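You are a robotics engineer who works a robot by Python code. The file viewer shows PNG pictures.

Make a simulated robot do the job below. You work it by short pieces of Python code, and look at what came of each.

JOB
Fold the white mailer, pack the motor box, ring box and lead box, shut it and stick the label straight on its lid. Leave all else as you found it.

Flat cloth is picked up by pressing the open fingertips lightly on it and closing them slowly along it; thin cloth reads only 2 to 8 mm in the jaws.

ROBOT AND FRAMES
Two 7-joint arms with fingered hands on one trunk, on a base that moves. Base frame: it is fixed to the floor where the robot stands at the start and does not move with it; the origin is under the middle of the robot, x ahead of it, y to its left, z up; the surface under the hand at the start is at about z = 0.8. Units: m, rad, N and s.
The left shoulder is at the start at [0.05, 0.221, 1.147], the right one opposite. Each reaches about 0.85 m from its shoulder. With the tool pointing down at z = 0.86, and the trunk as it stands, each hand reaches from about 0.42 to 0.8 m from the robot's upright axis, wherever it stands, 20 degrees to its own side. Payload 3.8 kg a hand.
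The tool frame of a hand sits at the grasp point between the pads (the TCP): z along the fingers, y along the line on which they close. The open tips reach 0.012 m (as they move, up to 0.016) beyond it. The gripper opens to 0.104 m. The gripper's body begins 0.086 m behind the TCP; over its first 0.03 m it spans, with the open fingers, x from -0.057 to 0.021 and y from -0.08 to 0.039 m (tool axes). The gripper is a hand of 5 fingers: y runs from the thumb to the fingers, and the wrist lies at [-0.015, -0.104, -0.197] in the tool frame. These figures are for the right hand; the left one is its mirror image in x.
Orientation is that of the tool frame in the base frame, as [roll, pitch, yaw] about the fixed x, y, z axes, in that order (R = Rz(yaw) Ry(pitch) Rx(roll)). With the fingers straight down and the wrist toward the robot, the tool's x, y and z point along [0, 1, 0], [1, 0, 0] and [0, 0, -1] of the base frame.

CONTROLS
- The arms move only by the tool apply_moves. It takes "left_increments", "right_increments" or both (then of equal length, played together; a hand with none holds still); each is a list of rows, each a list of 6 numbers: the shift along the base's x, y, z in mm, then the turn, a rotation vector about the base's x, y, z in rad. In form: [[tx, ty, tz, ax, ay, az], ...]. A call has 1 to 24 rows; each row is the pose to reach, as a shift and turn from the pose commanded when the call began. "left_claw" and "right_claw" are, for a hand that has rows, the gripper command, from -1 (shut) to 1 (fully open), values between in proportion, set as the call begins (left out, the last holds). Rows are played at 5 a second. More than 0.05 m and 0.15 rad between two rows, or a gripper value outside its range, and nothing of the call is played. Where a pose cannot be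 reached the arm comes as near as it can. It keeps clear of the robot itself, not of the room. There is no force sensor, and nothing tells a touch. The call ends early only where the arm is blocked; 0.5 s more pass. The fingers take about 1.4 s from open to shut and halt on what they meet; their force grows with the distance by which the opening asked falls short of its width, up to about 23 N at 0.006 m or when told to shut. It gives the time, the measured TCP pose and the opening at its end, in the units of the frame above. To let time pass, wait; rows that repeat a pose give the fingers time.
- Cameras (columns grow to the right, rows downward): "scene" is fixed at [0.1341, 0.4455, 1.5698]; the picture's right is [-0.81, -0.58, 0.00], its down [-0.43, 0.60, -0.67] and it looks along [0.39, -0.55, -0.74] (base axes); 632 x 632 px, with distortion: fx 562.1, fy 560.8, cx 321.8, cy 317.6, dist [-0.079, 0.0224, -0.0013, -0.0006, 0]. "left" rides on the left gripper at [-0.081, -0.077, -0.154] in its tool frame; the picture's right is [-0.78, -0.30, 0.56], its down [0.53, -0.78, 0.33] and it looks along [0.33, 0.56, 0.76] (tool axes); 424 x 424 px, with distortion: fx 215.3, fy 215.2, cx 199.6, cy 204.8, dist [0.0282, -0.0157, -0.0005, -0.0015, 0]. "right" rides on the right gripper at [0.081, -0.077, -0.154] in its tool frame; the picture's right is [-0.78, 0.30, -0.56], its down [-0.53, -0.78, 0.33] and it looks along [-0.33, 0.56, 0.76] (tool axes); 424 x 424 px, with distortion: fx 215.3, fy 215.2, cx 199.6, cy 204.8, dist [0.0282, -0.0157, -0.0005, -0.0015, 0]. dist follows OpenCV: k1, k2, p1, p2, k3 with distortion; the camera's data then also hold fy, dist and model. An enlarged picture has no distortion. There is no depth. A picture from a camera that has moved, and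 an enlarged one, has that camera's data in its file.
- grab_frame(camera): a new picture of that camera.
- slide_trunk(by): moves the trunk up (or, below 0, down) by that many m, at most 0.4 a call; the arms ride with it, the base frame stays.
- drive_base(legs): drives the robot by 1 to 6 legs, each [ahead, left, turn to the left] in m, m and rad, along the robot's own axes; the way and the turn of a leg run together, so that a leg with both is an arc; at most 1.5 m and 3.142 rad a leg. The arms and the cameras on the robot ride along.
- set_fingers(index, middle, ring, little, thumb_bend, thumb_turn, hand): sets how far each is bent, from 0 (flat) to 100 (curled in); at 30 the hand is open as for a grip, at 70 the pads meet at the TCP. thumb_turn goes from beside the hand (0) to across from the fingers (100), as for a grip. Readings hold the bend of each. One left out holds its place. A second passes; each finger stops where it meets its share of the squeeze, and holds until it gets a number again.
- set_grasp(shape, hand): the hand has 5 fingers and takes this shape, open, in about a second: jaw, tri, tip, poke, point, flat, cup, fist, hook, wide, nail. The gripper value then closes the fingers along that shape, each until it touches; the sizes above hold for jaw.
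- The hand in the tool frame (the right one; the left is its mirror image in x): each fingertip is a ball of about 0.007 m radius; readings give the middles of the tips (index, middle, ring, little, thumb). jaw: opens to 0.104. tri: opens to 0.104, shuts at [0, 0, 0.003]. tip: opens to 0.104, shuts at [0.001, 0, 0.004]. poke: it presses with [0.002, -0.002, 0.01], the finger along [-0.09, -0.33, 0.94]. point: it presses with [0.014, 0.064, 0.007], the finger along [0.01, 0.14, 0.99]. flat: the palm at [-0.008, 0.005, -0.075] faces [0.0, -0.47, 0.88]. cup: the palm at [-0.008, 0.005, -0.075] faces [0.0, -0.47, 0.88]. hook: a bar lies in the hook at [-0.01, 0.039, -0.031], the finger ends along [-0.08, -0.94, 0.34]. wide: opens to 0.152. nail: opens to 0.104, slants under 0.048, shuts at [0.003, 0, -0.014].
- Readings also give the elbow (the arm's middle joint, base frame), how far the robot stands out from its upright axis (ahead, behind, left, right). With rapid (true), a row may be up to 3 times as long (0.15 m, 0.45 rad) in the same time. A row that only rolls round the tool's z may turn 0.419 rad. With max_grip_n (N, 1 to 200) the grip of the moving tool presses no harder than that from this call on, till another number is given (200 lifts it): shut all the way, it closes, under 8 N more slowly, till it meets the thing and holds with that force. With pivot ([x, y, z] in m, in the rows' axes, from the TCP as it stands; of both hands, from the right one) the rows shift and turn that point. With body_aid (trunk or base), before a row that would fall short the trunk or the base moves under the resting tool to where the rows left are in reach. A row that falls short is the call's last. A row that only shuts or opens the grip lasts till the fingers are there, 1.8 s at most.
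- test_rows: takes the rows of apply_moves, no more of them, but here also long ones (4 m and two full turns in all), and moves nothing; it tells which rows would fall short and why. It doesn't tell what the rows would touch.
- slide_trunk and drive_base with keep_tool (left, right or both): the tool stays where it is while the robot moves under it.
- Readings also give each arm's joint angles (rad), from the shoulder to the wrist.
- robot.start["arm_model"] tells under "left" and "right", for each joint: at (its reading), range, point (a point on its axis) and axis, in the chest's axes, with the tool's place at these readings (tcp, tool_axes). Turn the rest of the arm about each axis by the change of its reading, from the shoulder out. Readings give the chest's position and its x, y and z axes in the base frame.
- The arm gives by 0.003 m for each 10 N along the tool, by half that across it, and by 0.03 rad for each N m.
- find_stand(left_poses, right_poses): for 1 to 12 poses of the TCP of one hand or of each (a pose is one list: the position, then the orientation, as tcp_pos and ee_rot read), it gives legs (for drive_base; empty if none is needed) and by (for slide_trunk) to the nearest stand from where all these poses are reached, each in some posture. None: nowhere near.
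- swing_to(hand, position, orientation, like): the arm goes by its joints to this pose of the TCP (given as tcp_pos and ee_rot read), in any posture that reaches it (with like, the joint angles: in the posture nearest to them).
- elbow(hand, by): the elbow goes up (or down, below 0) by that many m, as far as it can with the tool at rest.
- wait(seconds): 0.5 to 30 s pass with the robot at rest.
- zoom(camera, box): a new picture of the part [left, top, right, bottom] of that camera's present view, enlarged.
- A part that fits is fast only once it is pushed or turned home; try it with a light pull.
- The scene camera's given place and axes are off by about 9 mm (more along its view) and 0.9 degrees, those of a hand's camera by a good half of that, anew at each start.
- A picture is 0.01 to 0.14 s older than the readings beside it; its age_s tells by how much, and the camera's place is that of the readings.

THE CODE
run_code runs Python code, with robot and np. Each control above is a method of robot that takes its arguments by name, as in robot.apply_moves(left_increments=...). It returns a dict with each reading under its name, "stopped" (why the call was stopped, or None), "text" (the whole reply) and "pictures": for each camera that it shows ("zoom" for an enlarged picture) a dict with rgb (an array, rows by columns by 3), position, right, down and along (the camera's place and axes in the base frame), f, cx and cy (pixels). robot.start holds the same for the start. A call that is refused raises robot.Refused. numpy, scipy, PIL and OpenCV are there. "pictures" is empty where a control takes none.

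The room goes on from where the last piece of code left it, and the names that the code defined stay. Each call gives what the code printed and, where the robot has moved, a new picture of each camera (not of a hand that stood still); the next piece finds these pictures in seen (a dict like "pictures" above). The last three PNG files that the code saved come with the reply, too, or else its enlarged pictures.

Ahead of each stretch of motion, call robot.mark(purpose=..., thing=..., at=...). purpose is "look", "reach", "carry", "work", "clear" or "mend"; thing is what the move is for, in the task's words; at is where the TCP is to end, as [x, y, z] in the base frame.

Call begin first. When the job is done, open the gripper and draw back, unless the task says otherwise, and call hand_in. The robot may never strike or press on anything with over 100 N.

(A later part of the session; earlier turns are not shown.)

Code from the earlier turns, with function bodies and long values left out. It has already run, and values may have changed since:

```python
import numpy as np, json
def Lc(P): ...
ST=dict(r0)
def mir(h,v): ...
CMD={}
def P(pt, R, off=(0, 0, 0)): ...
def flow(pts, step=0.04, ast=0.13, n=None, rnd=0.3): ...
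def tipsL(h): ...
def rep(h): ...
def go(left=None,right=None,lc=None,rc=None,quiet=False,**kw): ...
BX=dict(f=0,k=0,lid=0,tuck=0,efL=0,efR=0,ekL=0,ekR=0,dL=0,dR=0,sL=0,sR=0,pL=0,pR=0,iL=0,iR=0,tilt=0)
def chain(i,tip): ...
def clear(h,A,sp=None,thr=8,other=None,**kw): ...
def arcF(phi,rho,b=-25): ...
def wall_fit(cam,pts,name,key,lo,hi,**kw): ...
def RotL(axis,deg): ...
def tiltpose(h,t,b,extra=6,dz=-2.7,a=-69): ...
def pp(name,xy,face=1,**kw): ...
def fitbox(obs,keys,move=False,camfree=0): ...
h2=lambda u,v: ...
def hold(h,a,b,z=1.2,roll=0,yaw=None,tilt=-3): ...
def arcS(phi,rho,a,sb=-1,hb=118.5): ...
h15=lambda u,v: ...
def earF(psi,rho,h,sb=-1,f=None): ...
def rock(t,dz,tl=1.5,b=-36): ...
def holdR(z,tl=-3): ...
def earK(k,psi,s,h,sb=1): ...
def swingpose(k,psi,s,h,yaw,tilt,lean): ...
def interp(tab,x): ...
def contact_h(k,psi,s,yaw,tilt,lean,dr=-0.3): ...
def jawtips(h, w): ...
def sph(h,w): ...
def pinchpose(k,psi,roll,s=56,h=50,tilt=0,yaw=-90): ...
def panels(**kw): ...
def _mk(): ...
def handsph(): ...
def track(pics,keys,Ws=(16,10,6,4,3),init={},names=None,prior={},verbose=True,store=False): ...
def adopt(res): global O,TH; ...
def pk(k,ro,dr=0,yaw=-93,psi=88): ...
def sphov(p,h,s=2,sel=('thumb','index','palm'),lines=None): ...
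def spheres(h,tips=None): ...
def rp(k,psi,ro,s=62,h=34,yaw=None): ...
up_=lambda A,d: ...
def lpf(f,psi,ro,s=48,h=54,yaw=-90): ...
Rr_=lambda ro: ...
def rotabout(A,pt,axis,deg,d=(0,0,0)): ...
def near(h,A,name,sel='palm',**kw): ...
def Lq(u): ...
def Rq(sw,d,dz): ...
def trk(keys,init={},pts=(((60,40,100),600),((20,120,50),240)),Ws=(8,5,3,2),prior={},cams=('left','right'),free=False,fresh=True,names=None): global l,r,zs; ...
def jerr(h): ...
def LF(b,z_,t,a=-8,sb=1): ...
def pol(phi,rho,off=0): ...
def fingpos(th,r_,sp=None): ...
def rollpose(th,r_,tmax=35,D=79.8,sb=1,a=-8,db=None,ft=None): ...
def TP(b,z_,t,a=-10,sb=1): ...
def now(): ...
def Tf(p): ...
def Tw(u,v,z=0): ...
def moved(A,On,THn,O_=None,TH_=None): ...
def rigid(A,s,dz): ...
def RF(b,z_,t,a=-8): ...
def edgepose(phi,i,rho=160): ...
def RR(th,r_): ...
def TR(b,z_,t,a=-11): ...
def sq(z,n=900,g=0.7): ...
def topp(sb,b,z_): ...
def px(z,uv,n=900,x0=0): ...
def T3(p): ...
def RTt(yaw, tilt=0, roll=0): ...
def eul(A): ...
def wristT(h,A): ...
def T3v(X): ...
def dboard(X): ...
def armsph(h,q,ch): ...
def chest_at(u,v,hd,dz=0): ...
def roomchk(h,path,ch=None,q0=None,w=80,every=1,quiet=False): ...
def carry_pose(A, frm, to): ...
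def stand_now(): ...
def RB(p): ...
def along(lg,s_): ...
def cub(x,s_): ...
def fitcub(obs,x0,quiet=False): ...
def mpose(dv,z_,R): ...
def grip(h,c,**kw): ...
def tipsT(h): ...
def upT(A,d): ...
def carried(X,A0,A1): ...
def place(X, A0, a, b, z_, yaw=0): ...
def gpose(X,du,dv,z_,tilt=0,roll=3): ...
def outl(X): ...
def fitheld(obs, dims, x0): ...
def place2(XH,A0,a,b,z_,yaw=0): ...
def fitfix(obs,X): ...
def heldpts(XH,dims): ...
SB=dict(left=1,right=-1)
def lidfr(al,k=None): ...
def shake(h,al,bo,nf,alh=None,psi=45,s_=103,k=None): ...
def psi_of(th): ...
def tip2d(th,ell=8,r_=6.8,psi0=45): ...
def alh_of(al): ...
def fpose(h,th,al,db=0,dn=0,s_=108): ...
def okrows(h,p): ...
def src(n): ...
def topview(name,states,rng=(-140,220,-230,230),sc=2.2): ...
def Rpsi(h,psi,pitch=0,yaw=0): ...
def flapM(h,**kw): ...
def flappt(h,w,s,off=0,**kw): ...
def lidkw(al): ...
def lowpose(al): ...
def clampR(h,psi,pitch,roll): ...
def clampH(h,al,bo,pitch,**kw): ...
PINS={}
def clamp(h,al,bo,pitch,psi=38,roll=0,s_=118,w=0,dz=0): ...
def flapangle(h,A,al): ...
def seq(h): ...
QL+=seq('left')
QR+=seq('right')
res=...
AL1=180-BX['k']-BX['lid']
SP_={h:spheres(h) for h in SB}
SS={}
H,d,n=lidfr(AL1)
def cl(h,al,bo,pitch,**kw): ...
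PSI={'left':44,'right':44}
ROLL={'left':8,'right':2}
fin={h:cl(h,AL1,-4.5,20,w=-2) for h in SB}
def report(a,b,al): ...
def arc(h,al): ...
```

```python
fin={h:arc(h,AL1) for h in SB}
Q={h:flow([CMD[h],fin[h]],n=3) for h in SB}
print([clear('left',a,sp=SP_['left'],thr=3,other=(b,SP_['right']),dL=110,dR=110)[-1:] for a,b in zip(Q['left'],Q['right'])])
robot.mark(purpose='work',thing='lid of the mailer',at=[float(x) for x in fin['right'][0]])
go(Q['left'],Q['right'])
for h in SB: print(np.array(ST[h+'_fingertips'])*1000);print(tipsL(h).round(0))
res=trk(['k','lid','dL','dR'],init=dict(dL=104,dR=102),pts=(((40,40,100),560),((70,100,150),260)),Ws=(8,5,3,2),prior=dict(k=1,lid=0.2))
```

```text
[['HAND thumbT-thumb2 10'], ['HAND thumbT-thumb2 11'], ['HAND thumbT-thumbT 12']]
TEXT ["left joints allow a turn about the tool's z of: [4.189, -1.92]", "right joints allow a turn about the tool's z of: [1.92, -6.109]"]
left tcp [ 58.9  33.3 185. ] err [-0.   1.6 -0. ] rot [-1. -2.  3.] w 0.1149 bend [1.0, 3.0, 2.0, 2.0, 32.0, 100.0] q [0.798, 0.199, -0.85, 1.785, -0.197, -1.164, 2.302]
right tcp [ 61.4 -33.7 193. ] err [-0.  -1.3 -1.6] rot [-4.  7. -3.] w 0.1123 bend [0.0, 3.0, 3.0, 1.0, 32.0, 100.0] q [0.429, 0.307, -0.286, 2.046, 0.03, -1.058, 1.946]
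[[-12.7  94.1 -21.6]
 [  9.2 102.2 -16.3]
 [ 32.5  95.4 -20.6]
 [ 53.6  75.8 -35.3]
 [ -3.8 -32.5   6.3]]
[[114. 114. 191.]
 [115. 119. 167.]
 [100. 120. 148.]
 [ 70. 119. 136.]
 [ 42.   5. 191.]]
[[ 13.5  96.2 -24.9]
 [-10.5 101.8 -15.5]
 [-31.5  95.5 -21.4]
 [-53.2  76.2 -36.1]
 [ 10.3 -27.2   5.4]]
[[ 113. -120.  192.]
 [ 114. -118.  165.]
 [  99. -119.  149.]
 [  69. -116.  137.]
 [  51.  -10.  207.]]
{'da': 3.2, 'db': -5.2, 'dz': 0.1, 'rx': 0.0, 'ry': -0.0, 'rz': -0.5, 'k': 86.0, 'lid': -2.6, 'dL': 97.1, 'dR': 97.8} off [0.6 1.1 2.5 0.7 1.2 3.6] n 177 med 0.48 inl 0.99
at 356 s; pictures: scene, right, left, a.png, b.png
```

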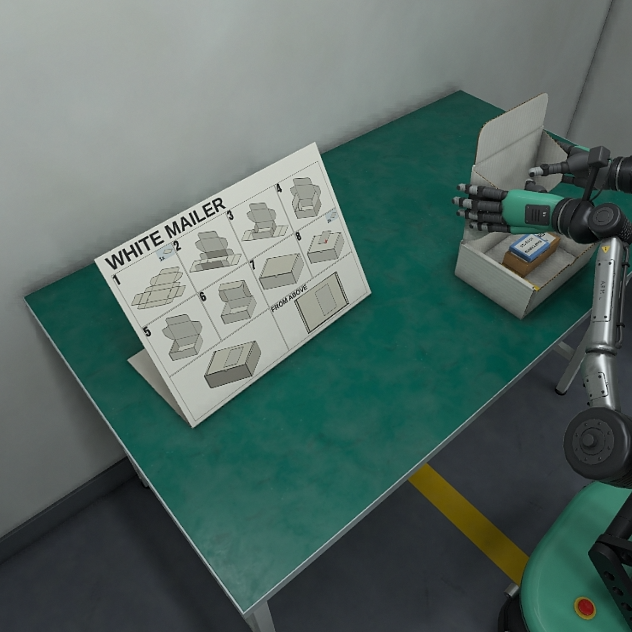

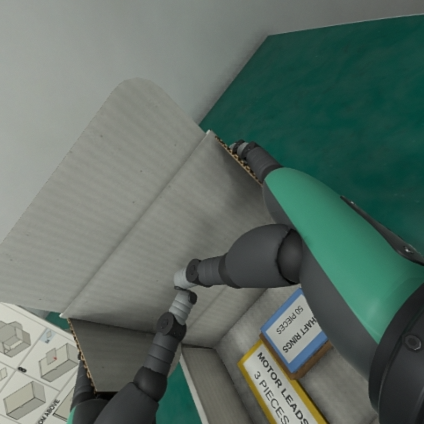

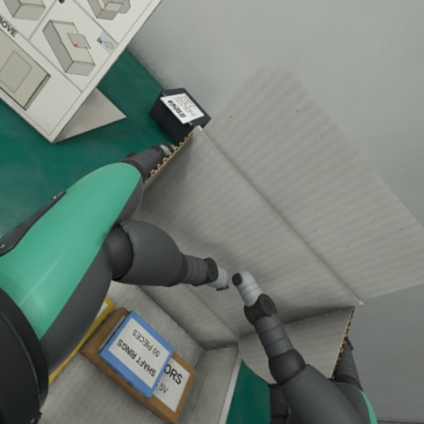

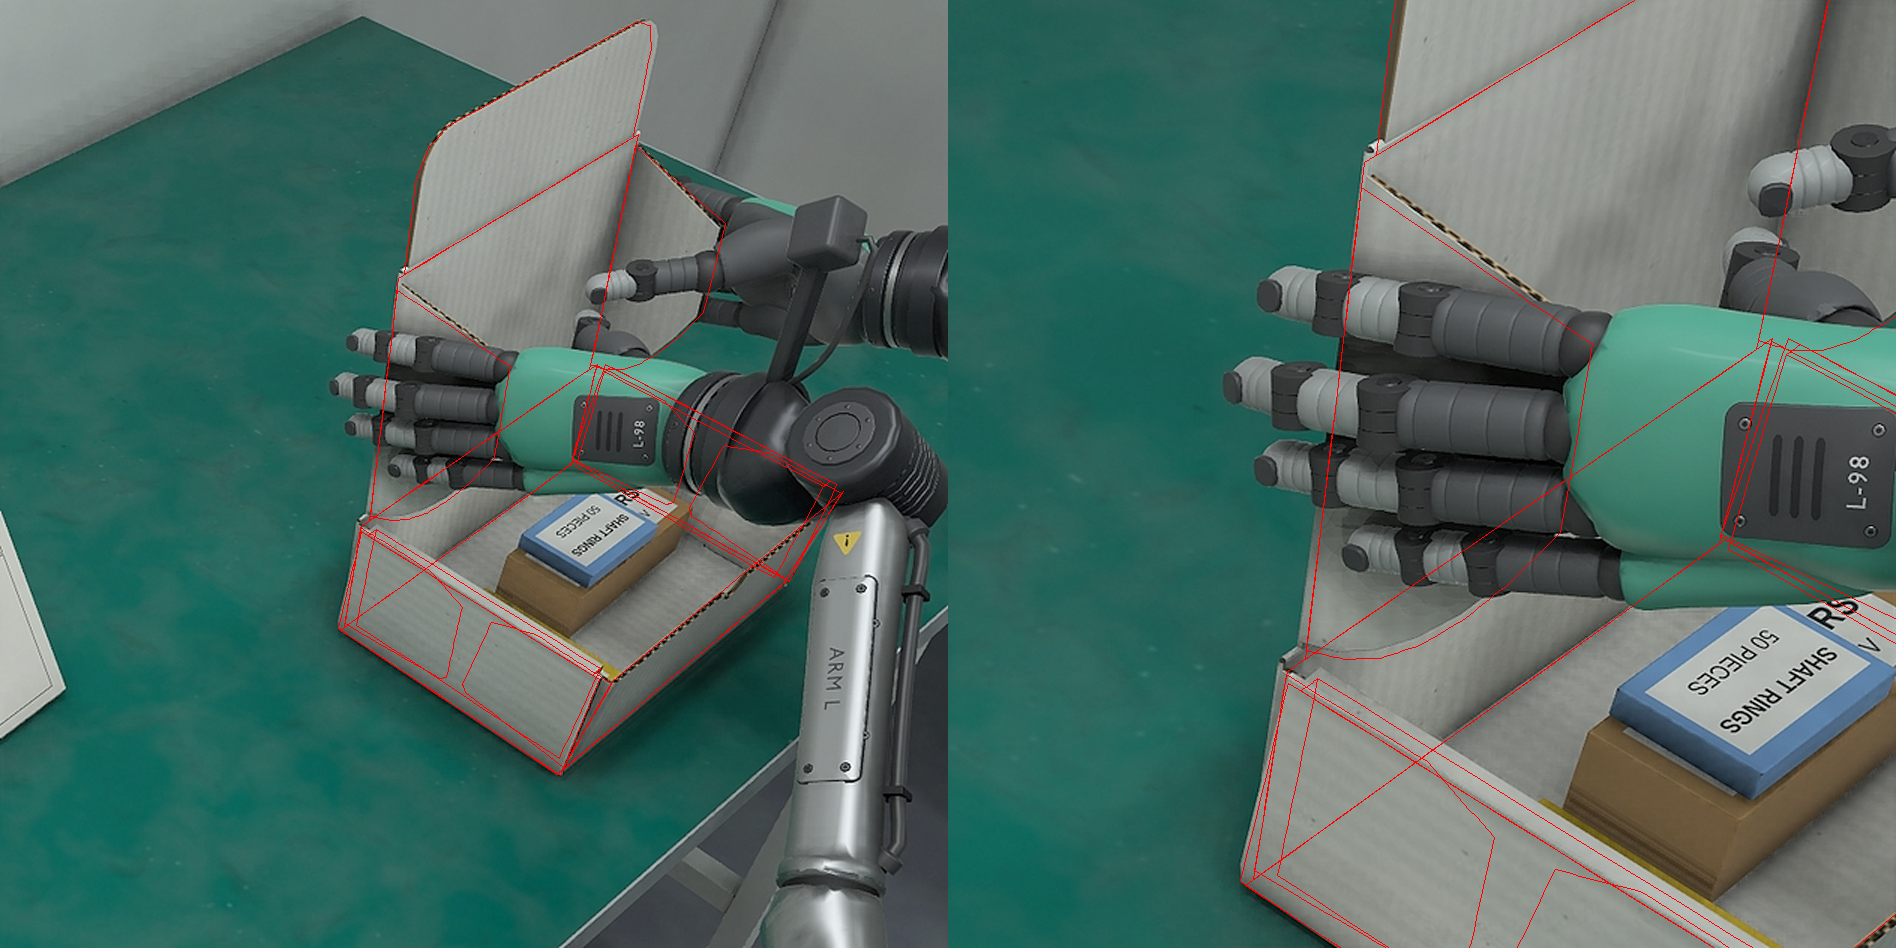

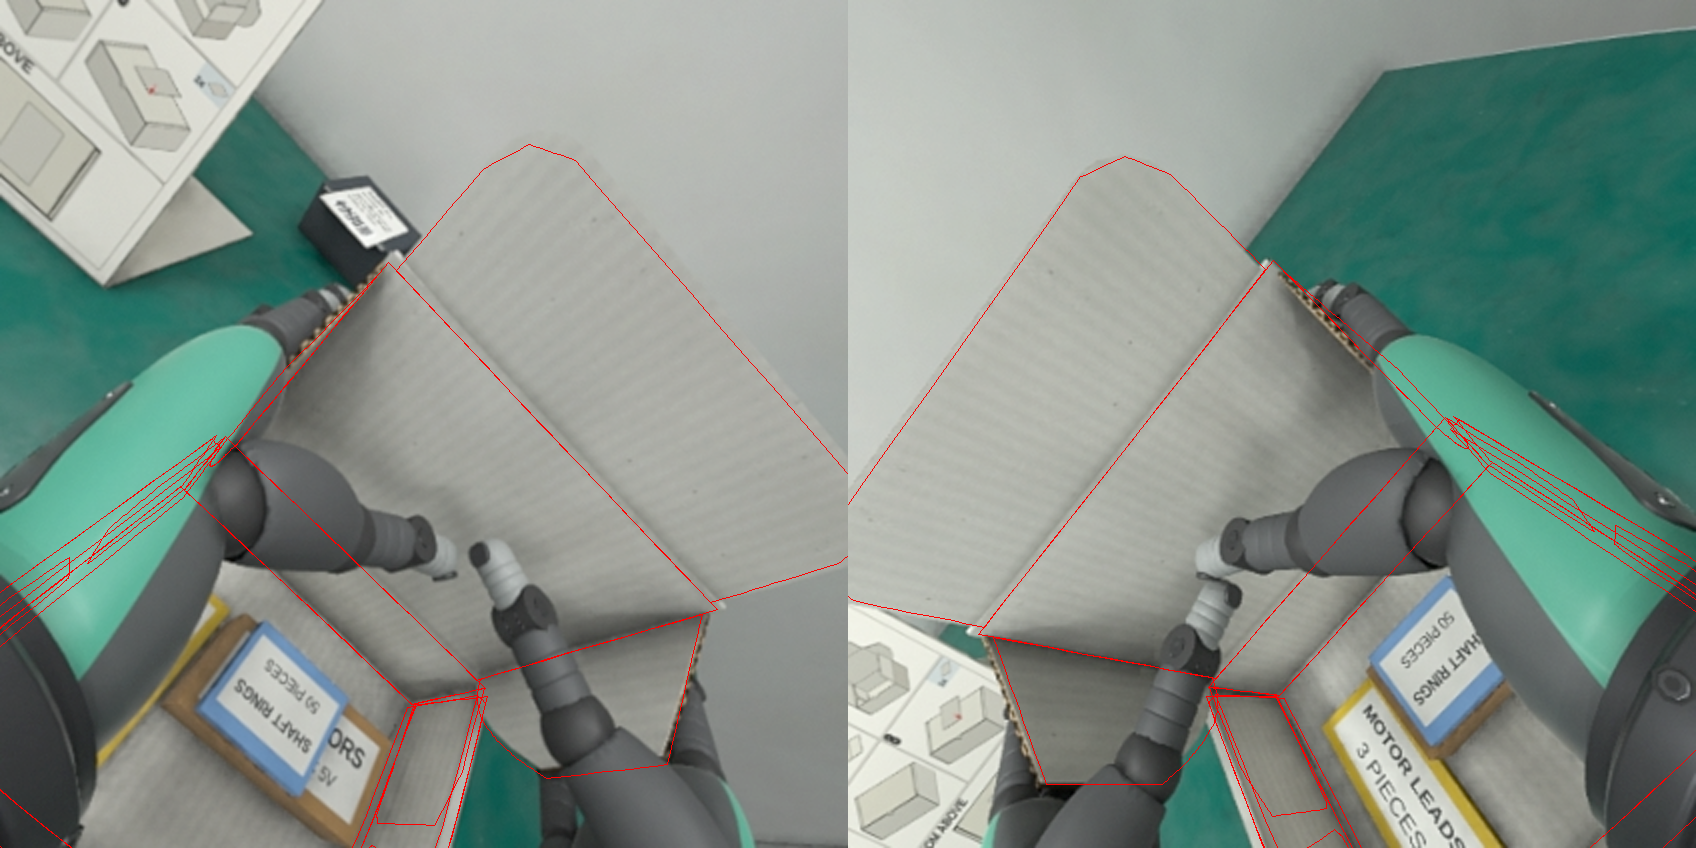

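```python
res=trk(['k','lid','dL','dR'],init=dict(da=2,db=-2,dz=2,dL=100,dR=100),Ws=(5,3,2),prior=dict(k=1,lid=0.3,dz=0.1,rx=0.3,ry=0.3),free=True,fresh=False)
```

```text
{'da': 1.7, 'db': -0.3, 'dz': 3.2, 'rx': 0.8, 'ry': -0.0, 'rz': -0.4, 'k': 84.4, 'lid': -0.2, 'dL': 99.7, 'dR': 98.9} off [ 0.2 -0.3  1.7  3.3 -0.7  1.7] n 195 med 0.32 inl 1.00
at 356 s; pictures: a.png, b.png
```

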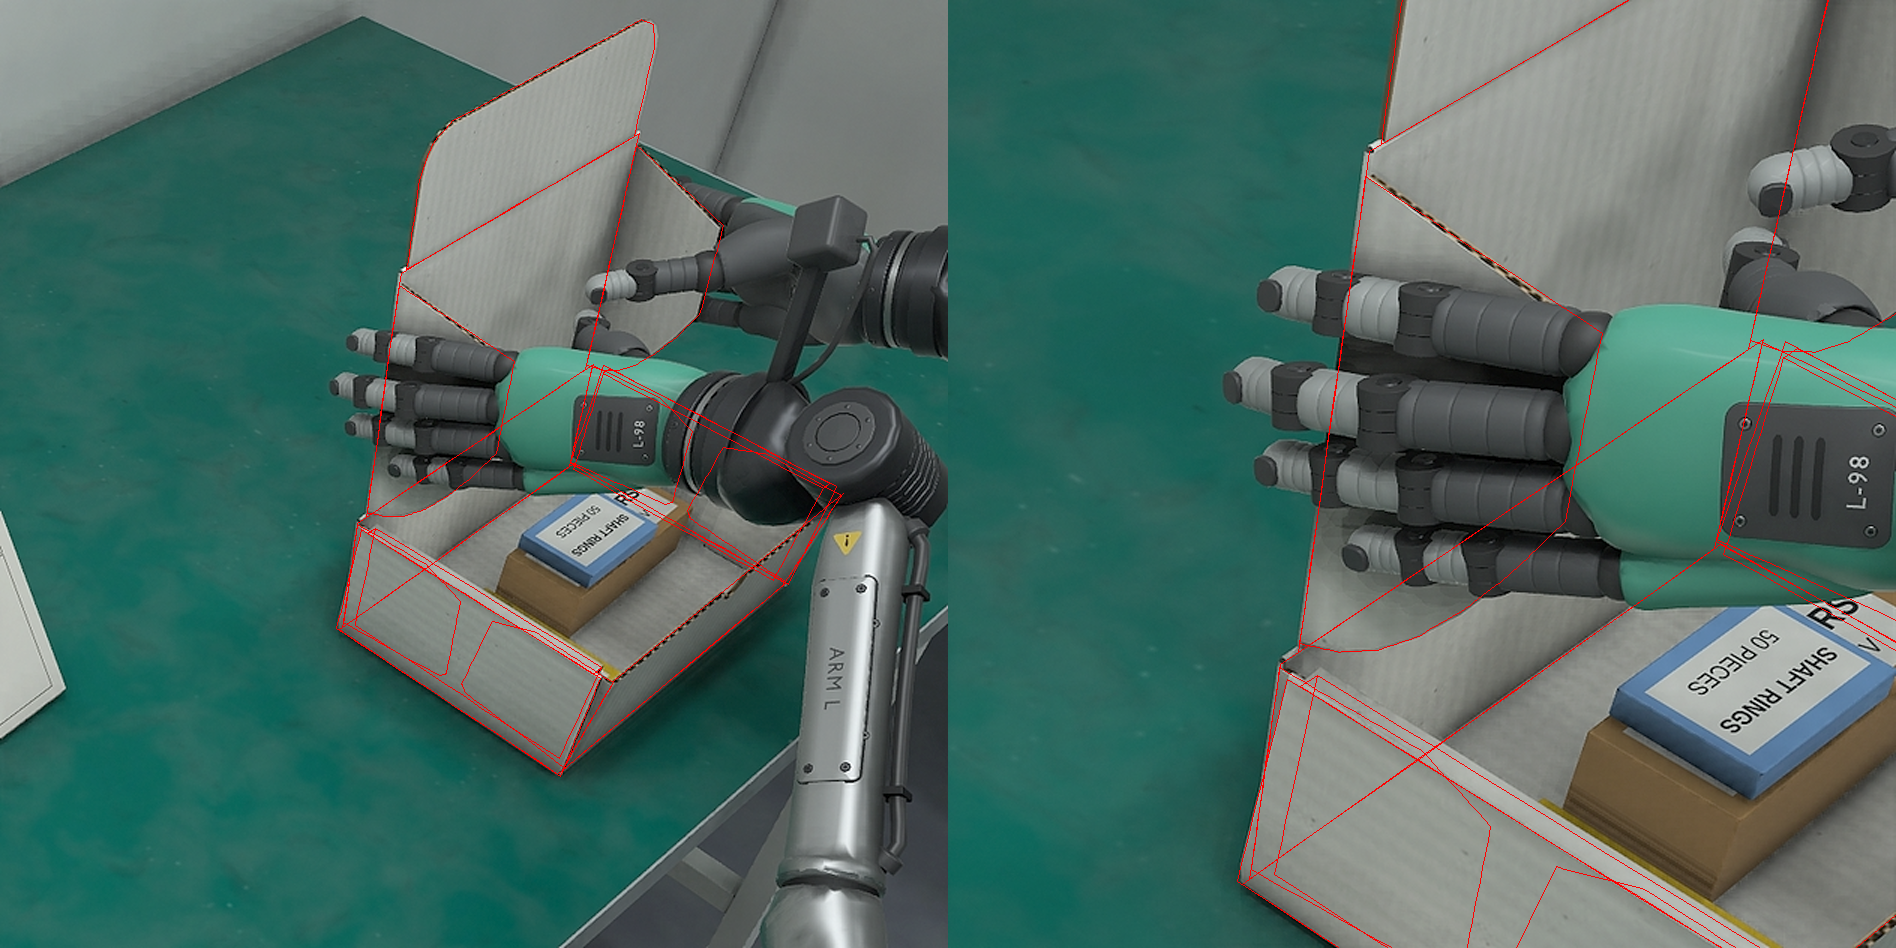

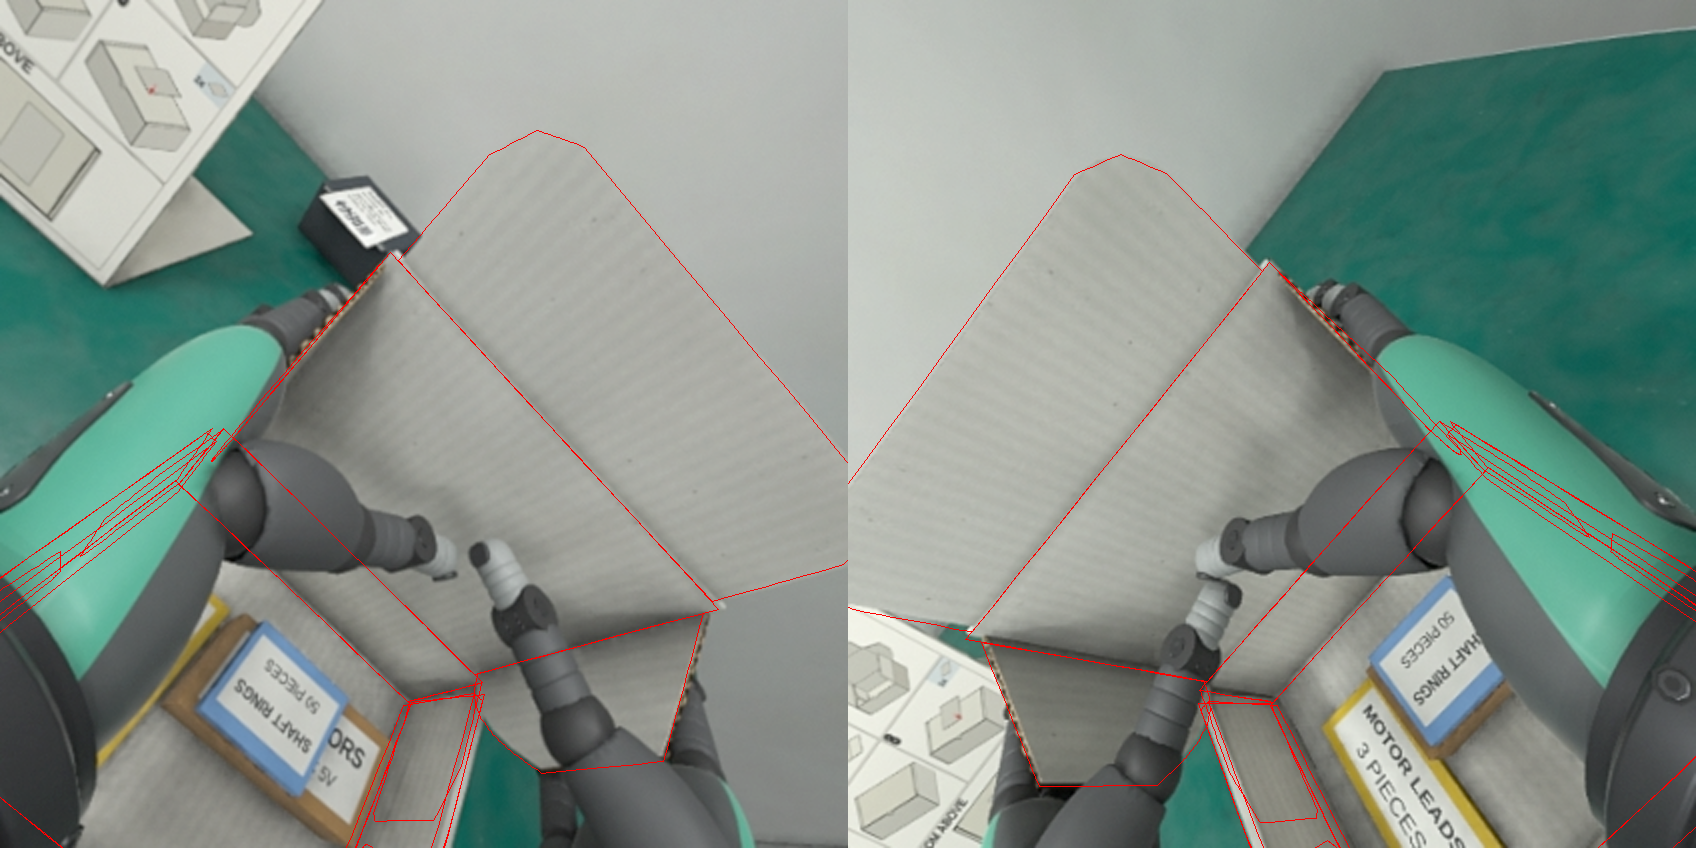

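```python
S0={'left':92,'right':94.5}
def arc(h,al):
    pt=float(np.interp(al,[0,66,72,80,AL1],[0,0,0.5,4.5,20]));f=np.clip((62-al)/24,0,1);g=np.clip((AL1-al)/3,0,1)
    pre_=np.interp(al,[40,60,75,AL1-3,AL1],[0,0.7,1.8,2.2,0])
    return cl(h,al,-4.5-0.7*g+2.0*f,pt,w=-2,psi=PSI[h]+8*f,roll=ROLL[h]+(4-ROLL[h])*f,dz=-pre_,s_=96+(S0[h]-96)*g)
als=(AL1-3,89,84,78,72,66)
Q={h:[arc(h,al) for al in als] for h in SB}
print([okrows(h,Q[h]) for h in SB])
robot.mark(purpose='work',thing='lid of the mailer',at=[float(x) for x in Q['right'][-1][0]])
go(Q['left'],Q['right'])
for h in SB: print(tipsL(h).round(0))
res=trk(['k','lid','dL','dR'],init=dict(lid=26,k=87,dL=100,dR=100),pts=(((20,40,100),520),((40,100,100),260)),Ws=(16,12,8,5,3,2),prior=dict(k=0.3,lid=0.05))
```

```text
[True, True]
TEXT ["left joints allow a turn about the tool's z of: [5.934, -2.094]", "right joints allow a turn about the tool's z of: [2.443, -5.411]"]
left tcp [  8.1  32.1 160.3] err [-0.6  1.2  0.8] rot [ 3. -1.  5.] w 0.1198 bend [0.0, 3.0, 3.0, 2.0, 32.0, 100.0] q [0.562, 0.29, -0.962, 1.855, -0.817, -0.927, 2.648]
right tcp [  6.3 -33.2 172.5] err [-0.4 -1.5  0.9] rot [-10.  -0.  -6.] w 0.1181 bend [0.0, 3.0, 6.0, 4.0, 32.0, 100.0] q [0.045, 0.23, -0.236, 2.128, -0.391, -0.48, 2.08]
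[[ 56. 121. 179.]
 [ 68. 117. 161.]
 [ 59. 119. 140.]
 [ 35. 117. 120.]
 [-10.   4. 160.]]
[[  55. -122.  181.]
 [  66. -118.  164.]
 [  57. -113.  145.]
 [  32. -112.  123.]
 [ -12.   -6.  175.]]
{'da': 11.9, 'db': -5.9, 'dz': 0.0, 'rx': -0.0, 'ry': -0.0, 'rz': 2.8, 'k': 100.9, 'lid': 9.6, 'dL': 119.5, 'dR': 110.3} off [-2.4 -2.3  1.3 -1.4  4.9  0.6] n 73 med 0.42 inl 0.96
at 357 s; pictures: scene, right, left, a.png, b.png
```

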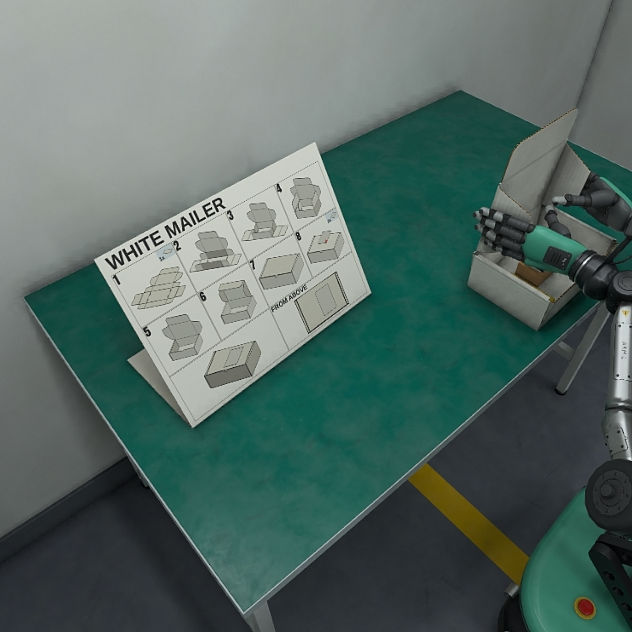

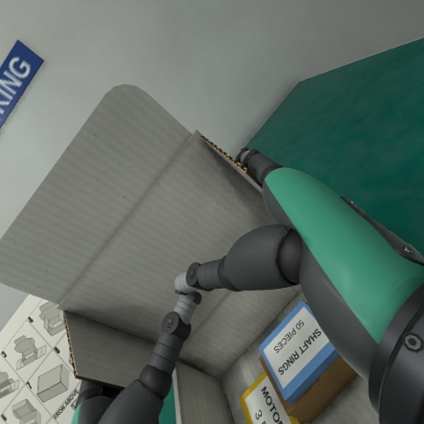

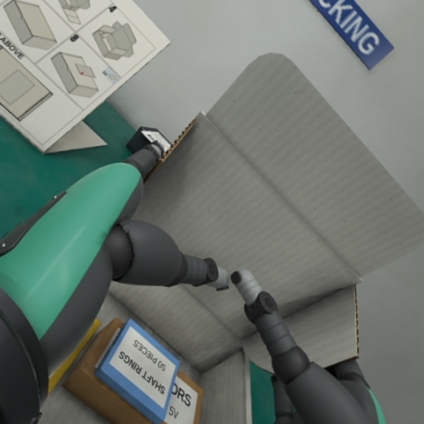

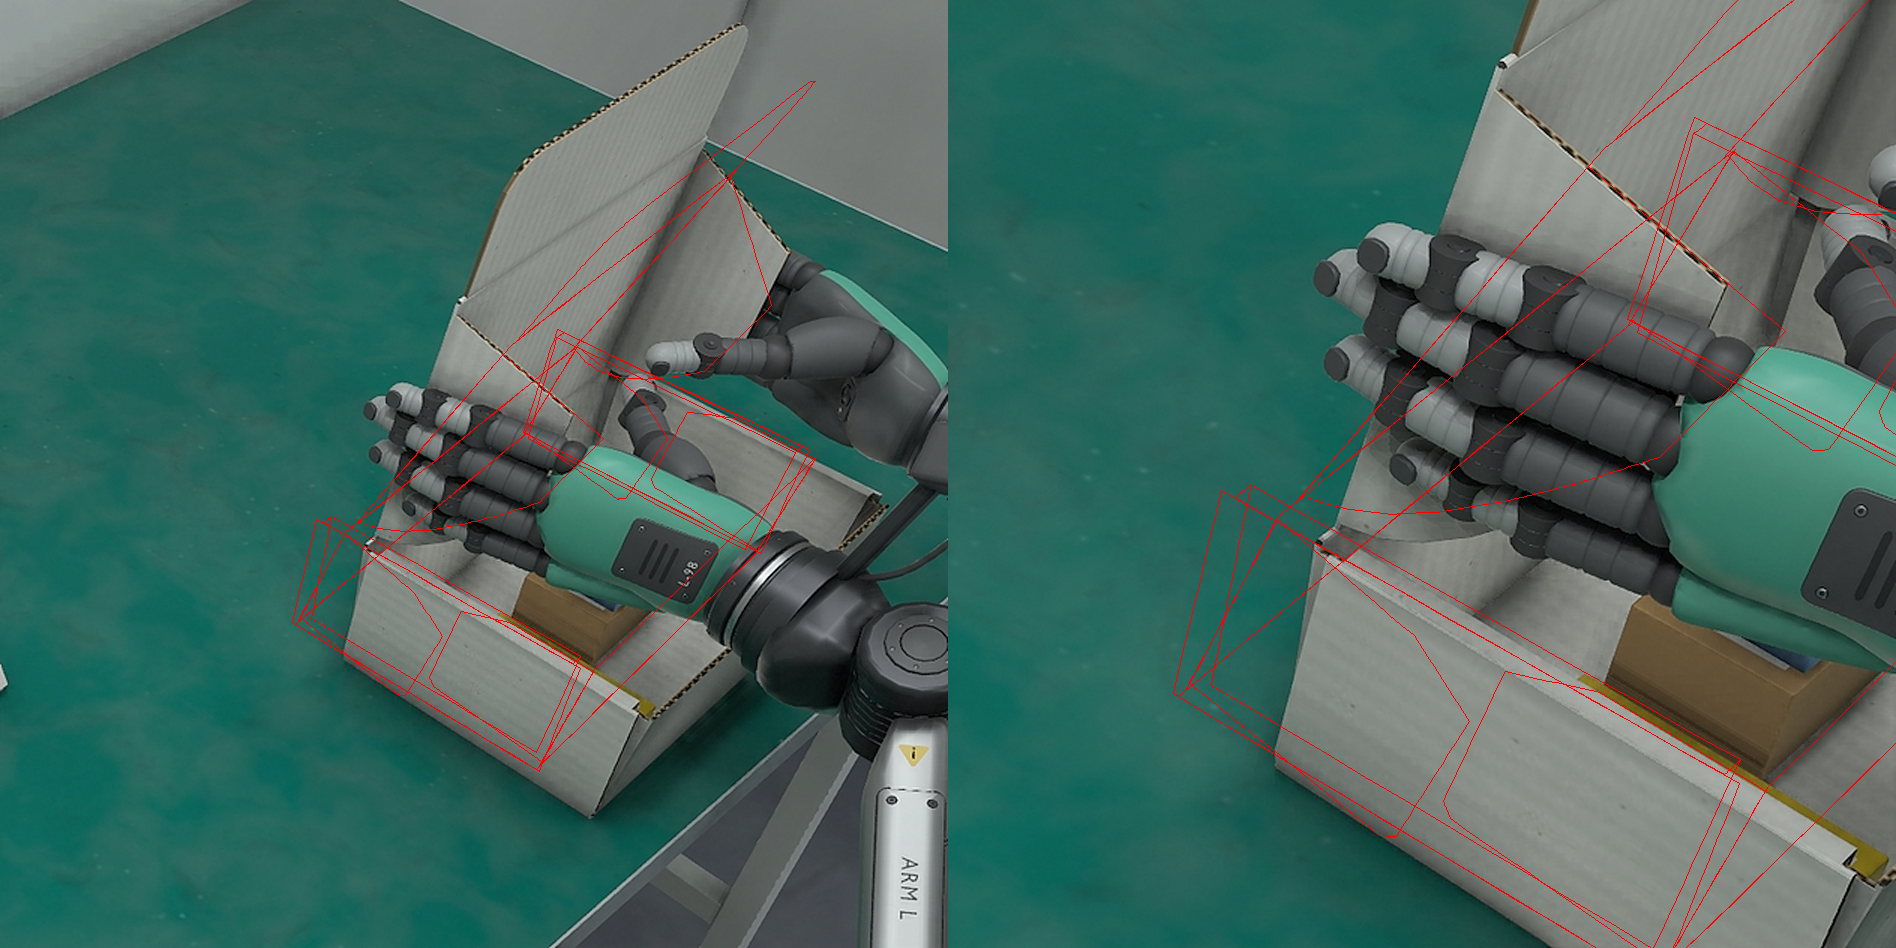

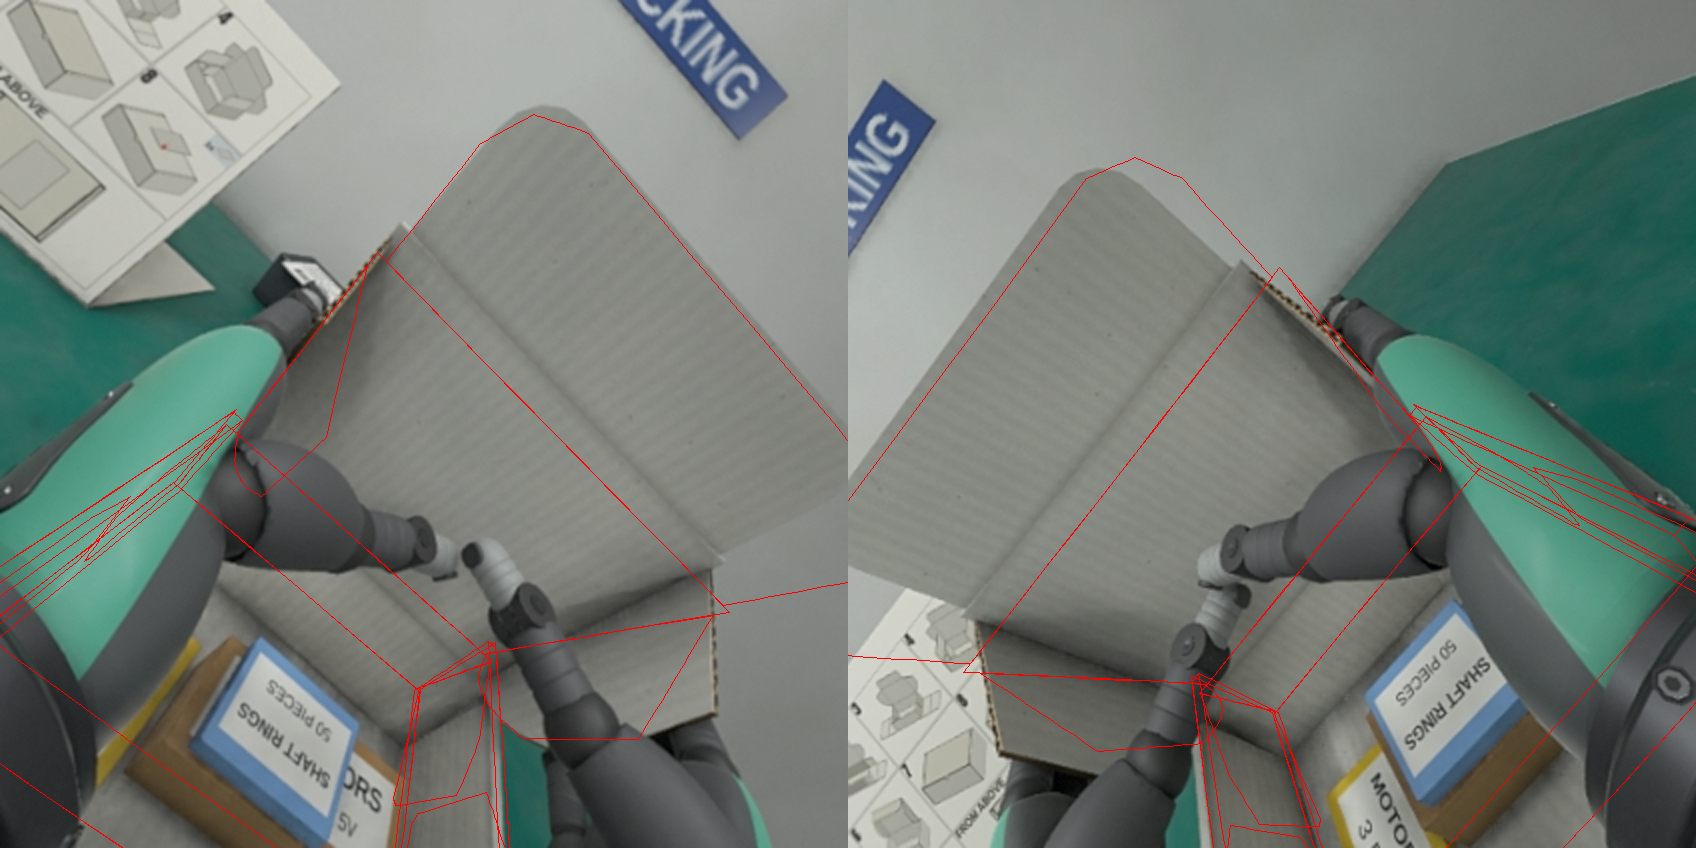

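```python
res=trk(['k','lid','dL','dR'],init=dict(da=-25,db=0,lid=10,k=89,dL=96,dR=96),Ws=(14,10,8,5,3,2),prior=dict(k=0.3,lid=0.05,dL=0.1,dR=0.1),fresh=False)
res=trk(['k','lid','dL','dR','f'],init=res,Ws=(4,3,2),prior=dict(k=0.3,lid=0.05,dL=0.1,dR=0.1,dz=0.3,rx=1,ry=1),fresh=False,free=True)
```

```text
{'da': -30.0, 'db': -1.6, 'dz': 0.0, 'rx': 0.0, 'ry': -0.0, 'rz': 0.7, 'k': 84.9, 'lid': 8.5, 'dL': 100.9, 'dR': 96.2} off [-0.2  0.1  0.9  2.2  0.3  0.6] n 190 med 0.26 inl 1.00
{'da': -30.3, 'db': -0.5, 'dz': 0.5, 'rx': 0.2, 'ry': -0.1, 'rz': 0.7, 'k': 84.4, 'lid': 9.0, 'dL': 100.4, 'dR': 96.3, 'f': 84.6} off [-0.6 -0.   0.7  2.7 -0.6 -0.1] n 191 med 0.22 inl 1.00
at 357 s; pictures: a.png, b.png
```

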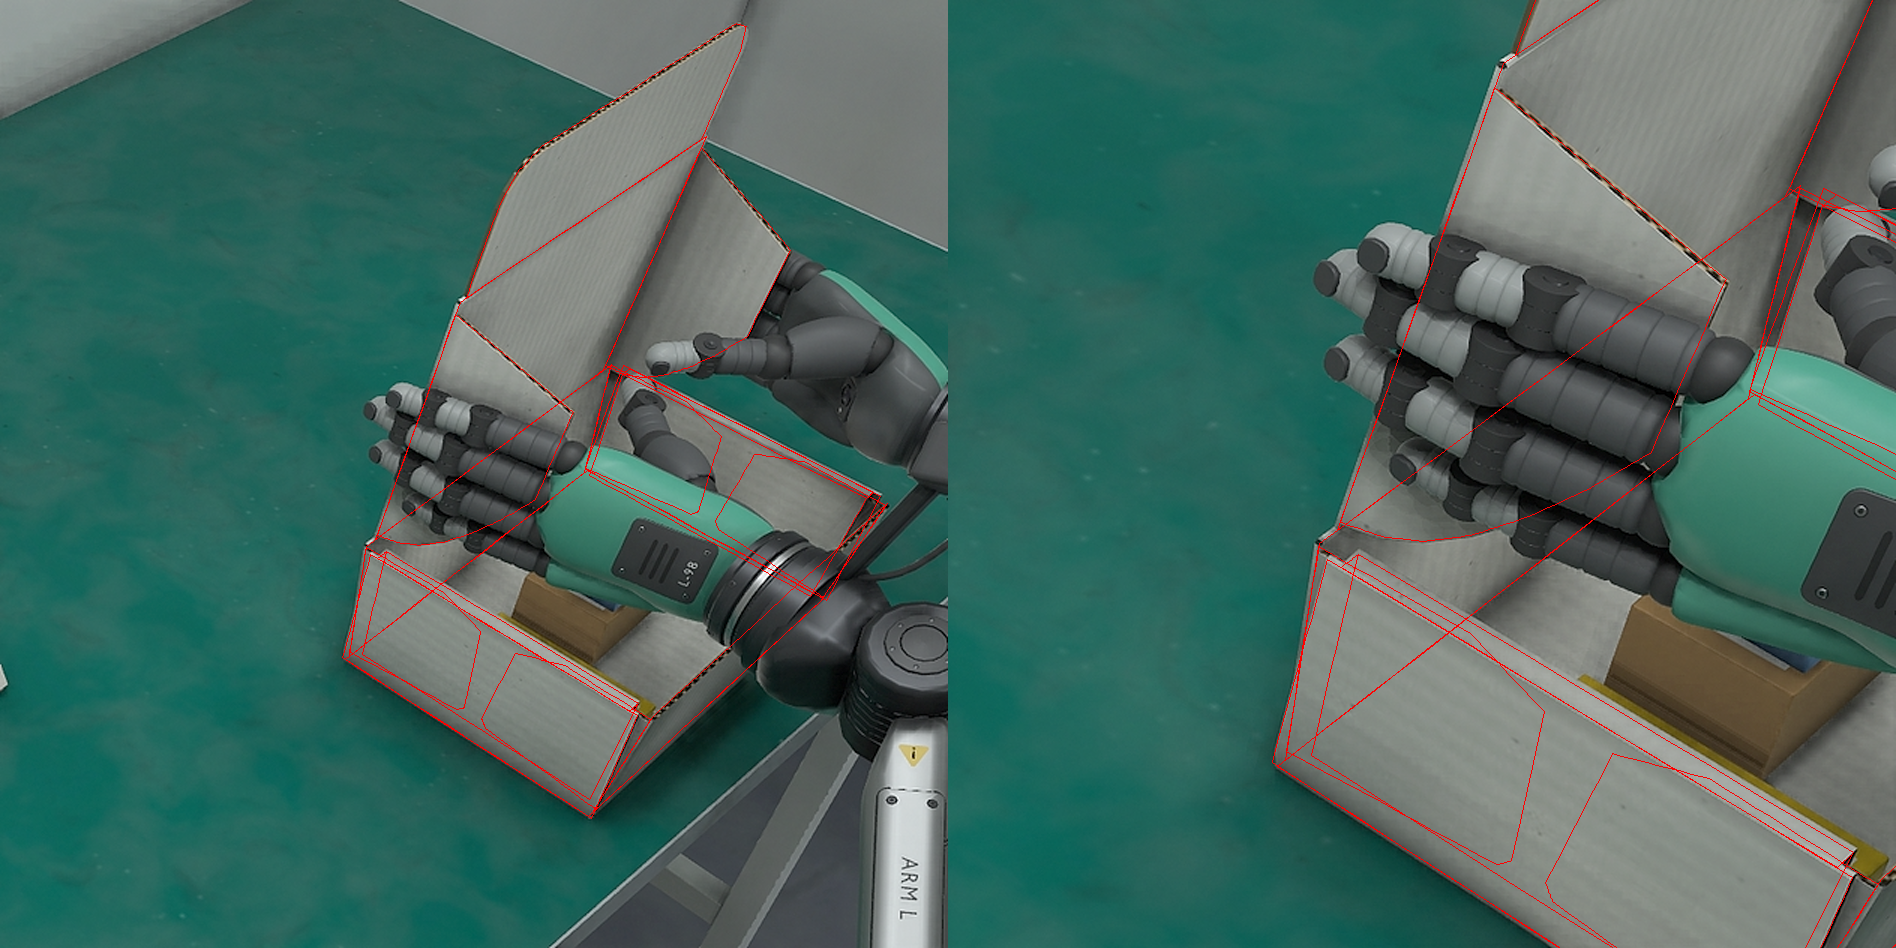

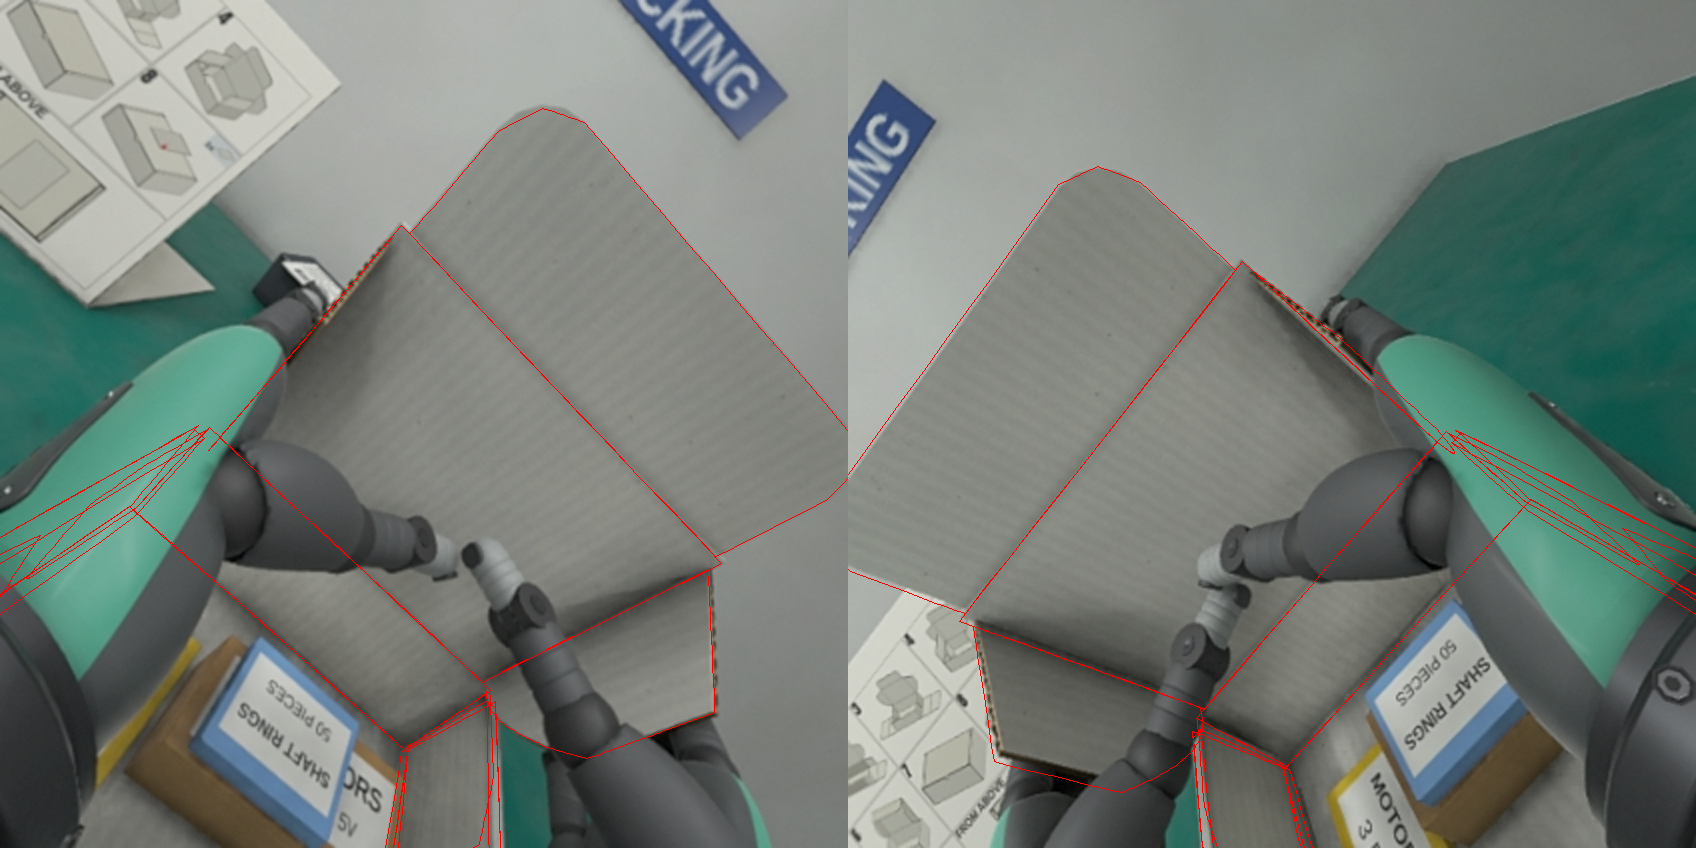

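```python
adopt(res);AL2=180-BX['k']-BX['lid'];print(AL2)
SP_={h:spheres(h) for h in SB};C0={h:CMD[h] for h in SB};PIN0={}
H,d,n=lidfr(AL2)
for h in SB:
    p=Lc(C0[h][0]+C0[h][1]@PINS[h]/1000);PIN0[h]=((p-H)@n,(p-H)@d,p[1]);print(h,np.round(PIN0[h],1))
def arc2(h,al,sq,pre_,pt,dpsi=0,droll=0,da=0):
    H,d,n=lidfr(al);w,s_,b=PIN0[h];p=H+w*n+s_*d;p[1]=b-SB[h]*sq;p[2]-=pre_;p[0]+=da
    return P(p,clampR(h,PSI[h]+dpsi,pt,ROLL[h]+droll),PINS[h])
DP={'left':4,'right':1.5};DR={'left':1.5,'right':0}
for al,pt in((AL2,0),(80,-5.5),(74,-10),(66,-7),(58,-2),(50,3),(42,8)):
    a,b=[arc2(h,al,4,2.5,pt,DP[h],DR[h]) for h in('left','right')];report(a,b,al)
```

```text
O [ 0.269 -0.45   0.799] TH -10.11 edge a -121.1
86.6
left [ -0.1  83.9 114.4]
right [   3.5   86.5 -115.3]
86.6 left ['index2 w-0 -6.3', 'middle2 w-2 -10.0', 'ring2 w2 -7.0', 'littleT w17 -6.4'] ['lid:middle2 -8', 'HAND thumbT-thumbT 1'] 123.0 thumb gap 57
86.6 right ['index2 w-0 -3.5', 'middle2 w3 -8.5', 'ring2 w1 -12.2', 'littleT w22 -12.6'] ['lid:ring2 -8'] 129.0 thumb gap 56
80 left ['index2 w-0 -6.3', 'middle2 w-1 -10.0', 'ring2 w-3 -6.7', 'littleT w18 -6.4'] ['lid:middle2 -8', 'HAND thumbT-thumbT 1'] 122.0 thumb gap 57
80 right ['index2 w-0 -3.5', 'middle2 w-3 -8.2', 'ring2 w1 -12.2', 'littleT w23 -12.6'] ['lid:ring2 -8'] 127.0 thumb gap 56
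74 left ['index2 w-1 -6.3', 'middle2 w-1 -10.0', 'ring2 w-2 -6.7', 'littleT w19 -6.4'] ['f:palm 1', 'lid:middle2 -8', 'HAND thumbT-thumbT 1'] 122.0 thumb gap 57
74 right ['index2 w-0 -3.5', 'middle2 w-3 -8.2', 'ring2 w2 -12.2', 'littleT w24 -12.6'] ['f:palm 6', 'lid:ring2 -7'] 126.0 thumb gap 56
66 left ['index2 w1 -7.1', 'middle2 w-0 -10.0', 'ringT w-2 -6.4', 'littleT w27 -6.4'] ['f:palm 7', 'lid:middle2 -8', 'HAND thumbT-thumbT -0'] 124.0 thumb gap 56
66 right ['index2 w1 -4.4', 'middle2 w-2 -8.2', 'ringT w1 -12.0', 'littleT w32 -12.6'] ['lid:ringT -8'] 129.0 thumb gap 52
58 left ['index2 w1 -7.9', 'middle2 w0 -10.0', 'ringT w4 -6.4', 'littleT w35 -6.4'] ['lid:middle2 -8', 'HAND thumbT-thumbT -1'] 128.0 thumb gap 51
58 right ['index2 w-1 -4.4', 'middle2 w-0 -8.2', 'ringT w7 -12.0', 'littleT w40 -12.6'] ['lid:middle2 -7'] 130.0 thumb gap 45
50 left ['index1 w1 -9.0', 'middle2 w1 -10.0', 'ringT w10 -6.4', 'littleT w42 -6.4'] ['lid:middle2 -8', 'HAND thumbT-thumbT -2'] 126.0 thumb gap 44
50 right ['index2 w-1 -5.3', 'middle2 w1 -8.2', 'ringT w12 -12.0', 'littleT w46 -12.6'] ['lid:middle2 -7'] 130.0 thumb gap 35
42 left ['index1 w-0 -10.1', 'middle2 w-1 -9.8', 'ringT w15 -6.4', 'littleT w46 -6.4'] ['lid:index1 -9', 'sL:littleT 7', 'pL:littleT 3', 'iL:littleT 4', 'HAND thumbT-thumbT -3'] 130.0 thumb gap 33
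42 right ['index1 w1 -7.3', 'middle2 w-0 -7.8', 'ringT w17 -12.0', 'littleT w50 -12.6'] ['lid:middle2 -6', 'pR:littleT 5', 'iR:littleT 6'] 130.0 thumb gap 23
at 357 s; pictures: none, as the robot has not moved
```

```python
DP={'left':5.5,'right':3.5};DR={'left':3,'right':0}
steps=[(AL2,4,1.5,0),(83,4,3,-3),(79,4,3,-6),(75,4,3,-8),(71,4,2.5,-8)]
Q={h:[arc2(h,al,sq,pr,pt,DP[h],DR[h]) for al,sq,pr,pt in steps] for h in SB}
report(Q['left'][-1],Q['right'][-1],71);print([okrows(h,Q[h]) for h in SB])
robot.mark(purpose='work',thing='lid of the mailer',at=[float(x) for x in Q['right'][-1][0]])
go(Q['left'],Q['right'])
for h in SB: print(tipsL(h).round(0))
res=trk(['k','lid','dL','dR'],init=dict(da=-4,lid=21,dL=97,dR=96),pts=(((20,40,100),520),((40,100,100),260)),Ws=(16,12,8,5,3,2),prior=dict(k=1,lid=0.05,dL=0.1,dR=0.1))
```

```text
71 left ['index2 w-2 -6.7', 'middle2 w-1 -10.0', 'ring2 w0 -6.2', 'littleT w23 -4.9'] ['f:palm 7', 'lid:middle2 -8', 'HAND thumbT-thumbT 4'] 120.0 thumb gap 60
71 right ['index2 w-2 -3.6', 'middle2 w-2 -8.4', 'ringT w-1 -12.4', 'littleT w28 -12.1'] ['lid:ringT -8'] 130.0 thumb gap 58
[True, True]
TEXT ["left joints allow a turn about the tool's z of: [5.411, -2.443]", "right joints allow a turn about the tool's z of: [2.618, -5.236]"]
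left tcp [ 11.7  36.  141.9] err [ 0.1  5.  -0.4] rot [ 1. -1. 12.] w 0.1193 bend [0.0, 0.0, 3.0, 2.0, 32.0, 100.0] q [0.476, 0.368, -0.979, 1.866, -1.061, -0.798, 2.794]
right tcp [  7.2 -35.8 155.1] err [-0.1 -4.9 -2. ] rot [ -5.   6. -20.] w 0.1156 bend [0.0, 3.0, 3.0, 2.0, 32.0, 100.0] q [-0.098, 0.162, -0.162, 2.098, -0.452, -0.162, 2.063]
[[ 63. 116. 178.]
 [ 77. 118. 158.]
 [ 70. 118. 134.]
 [ 50. 120. 110.]
 [ -8.  10. 138.]]
[[  57. -117.  180.]
 [  72. -118.  155.]
 [  65. -118.  135.]
 [  44. -115.  111.]
 [ -12.   -9.  155.]]
{'da': -21.6, 'db': 0.2, 'dz': 0.1, 'rx': 0.0, 'ry': -0.0, 'rz': -0.8, 'k': 83.8, 'lid': 12.1, 'dL': 103.1, 'dR': 95.6} off [ 1.   1.7  3.1 -3.9 -3.8  8.5] n 217 med 0.45 inl 0.98
at 360 s; pictures: scene, right, left, a.png, b.png
```

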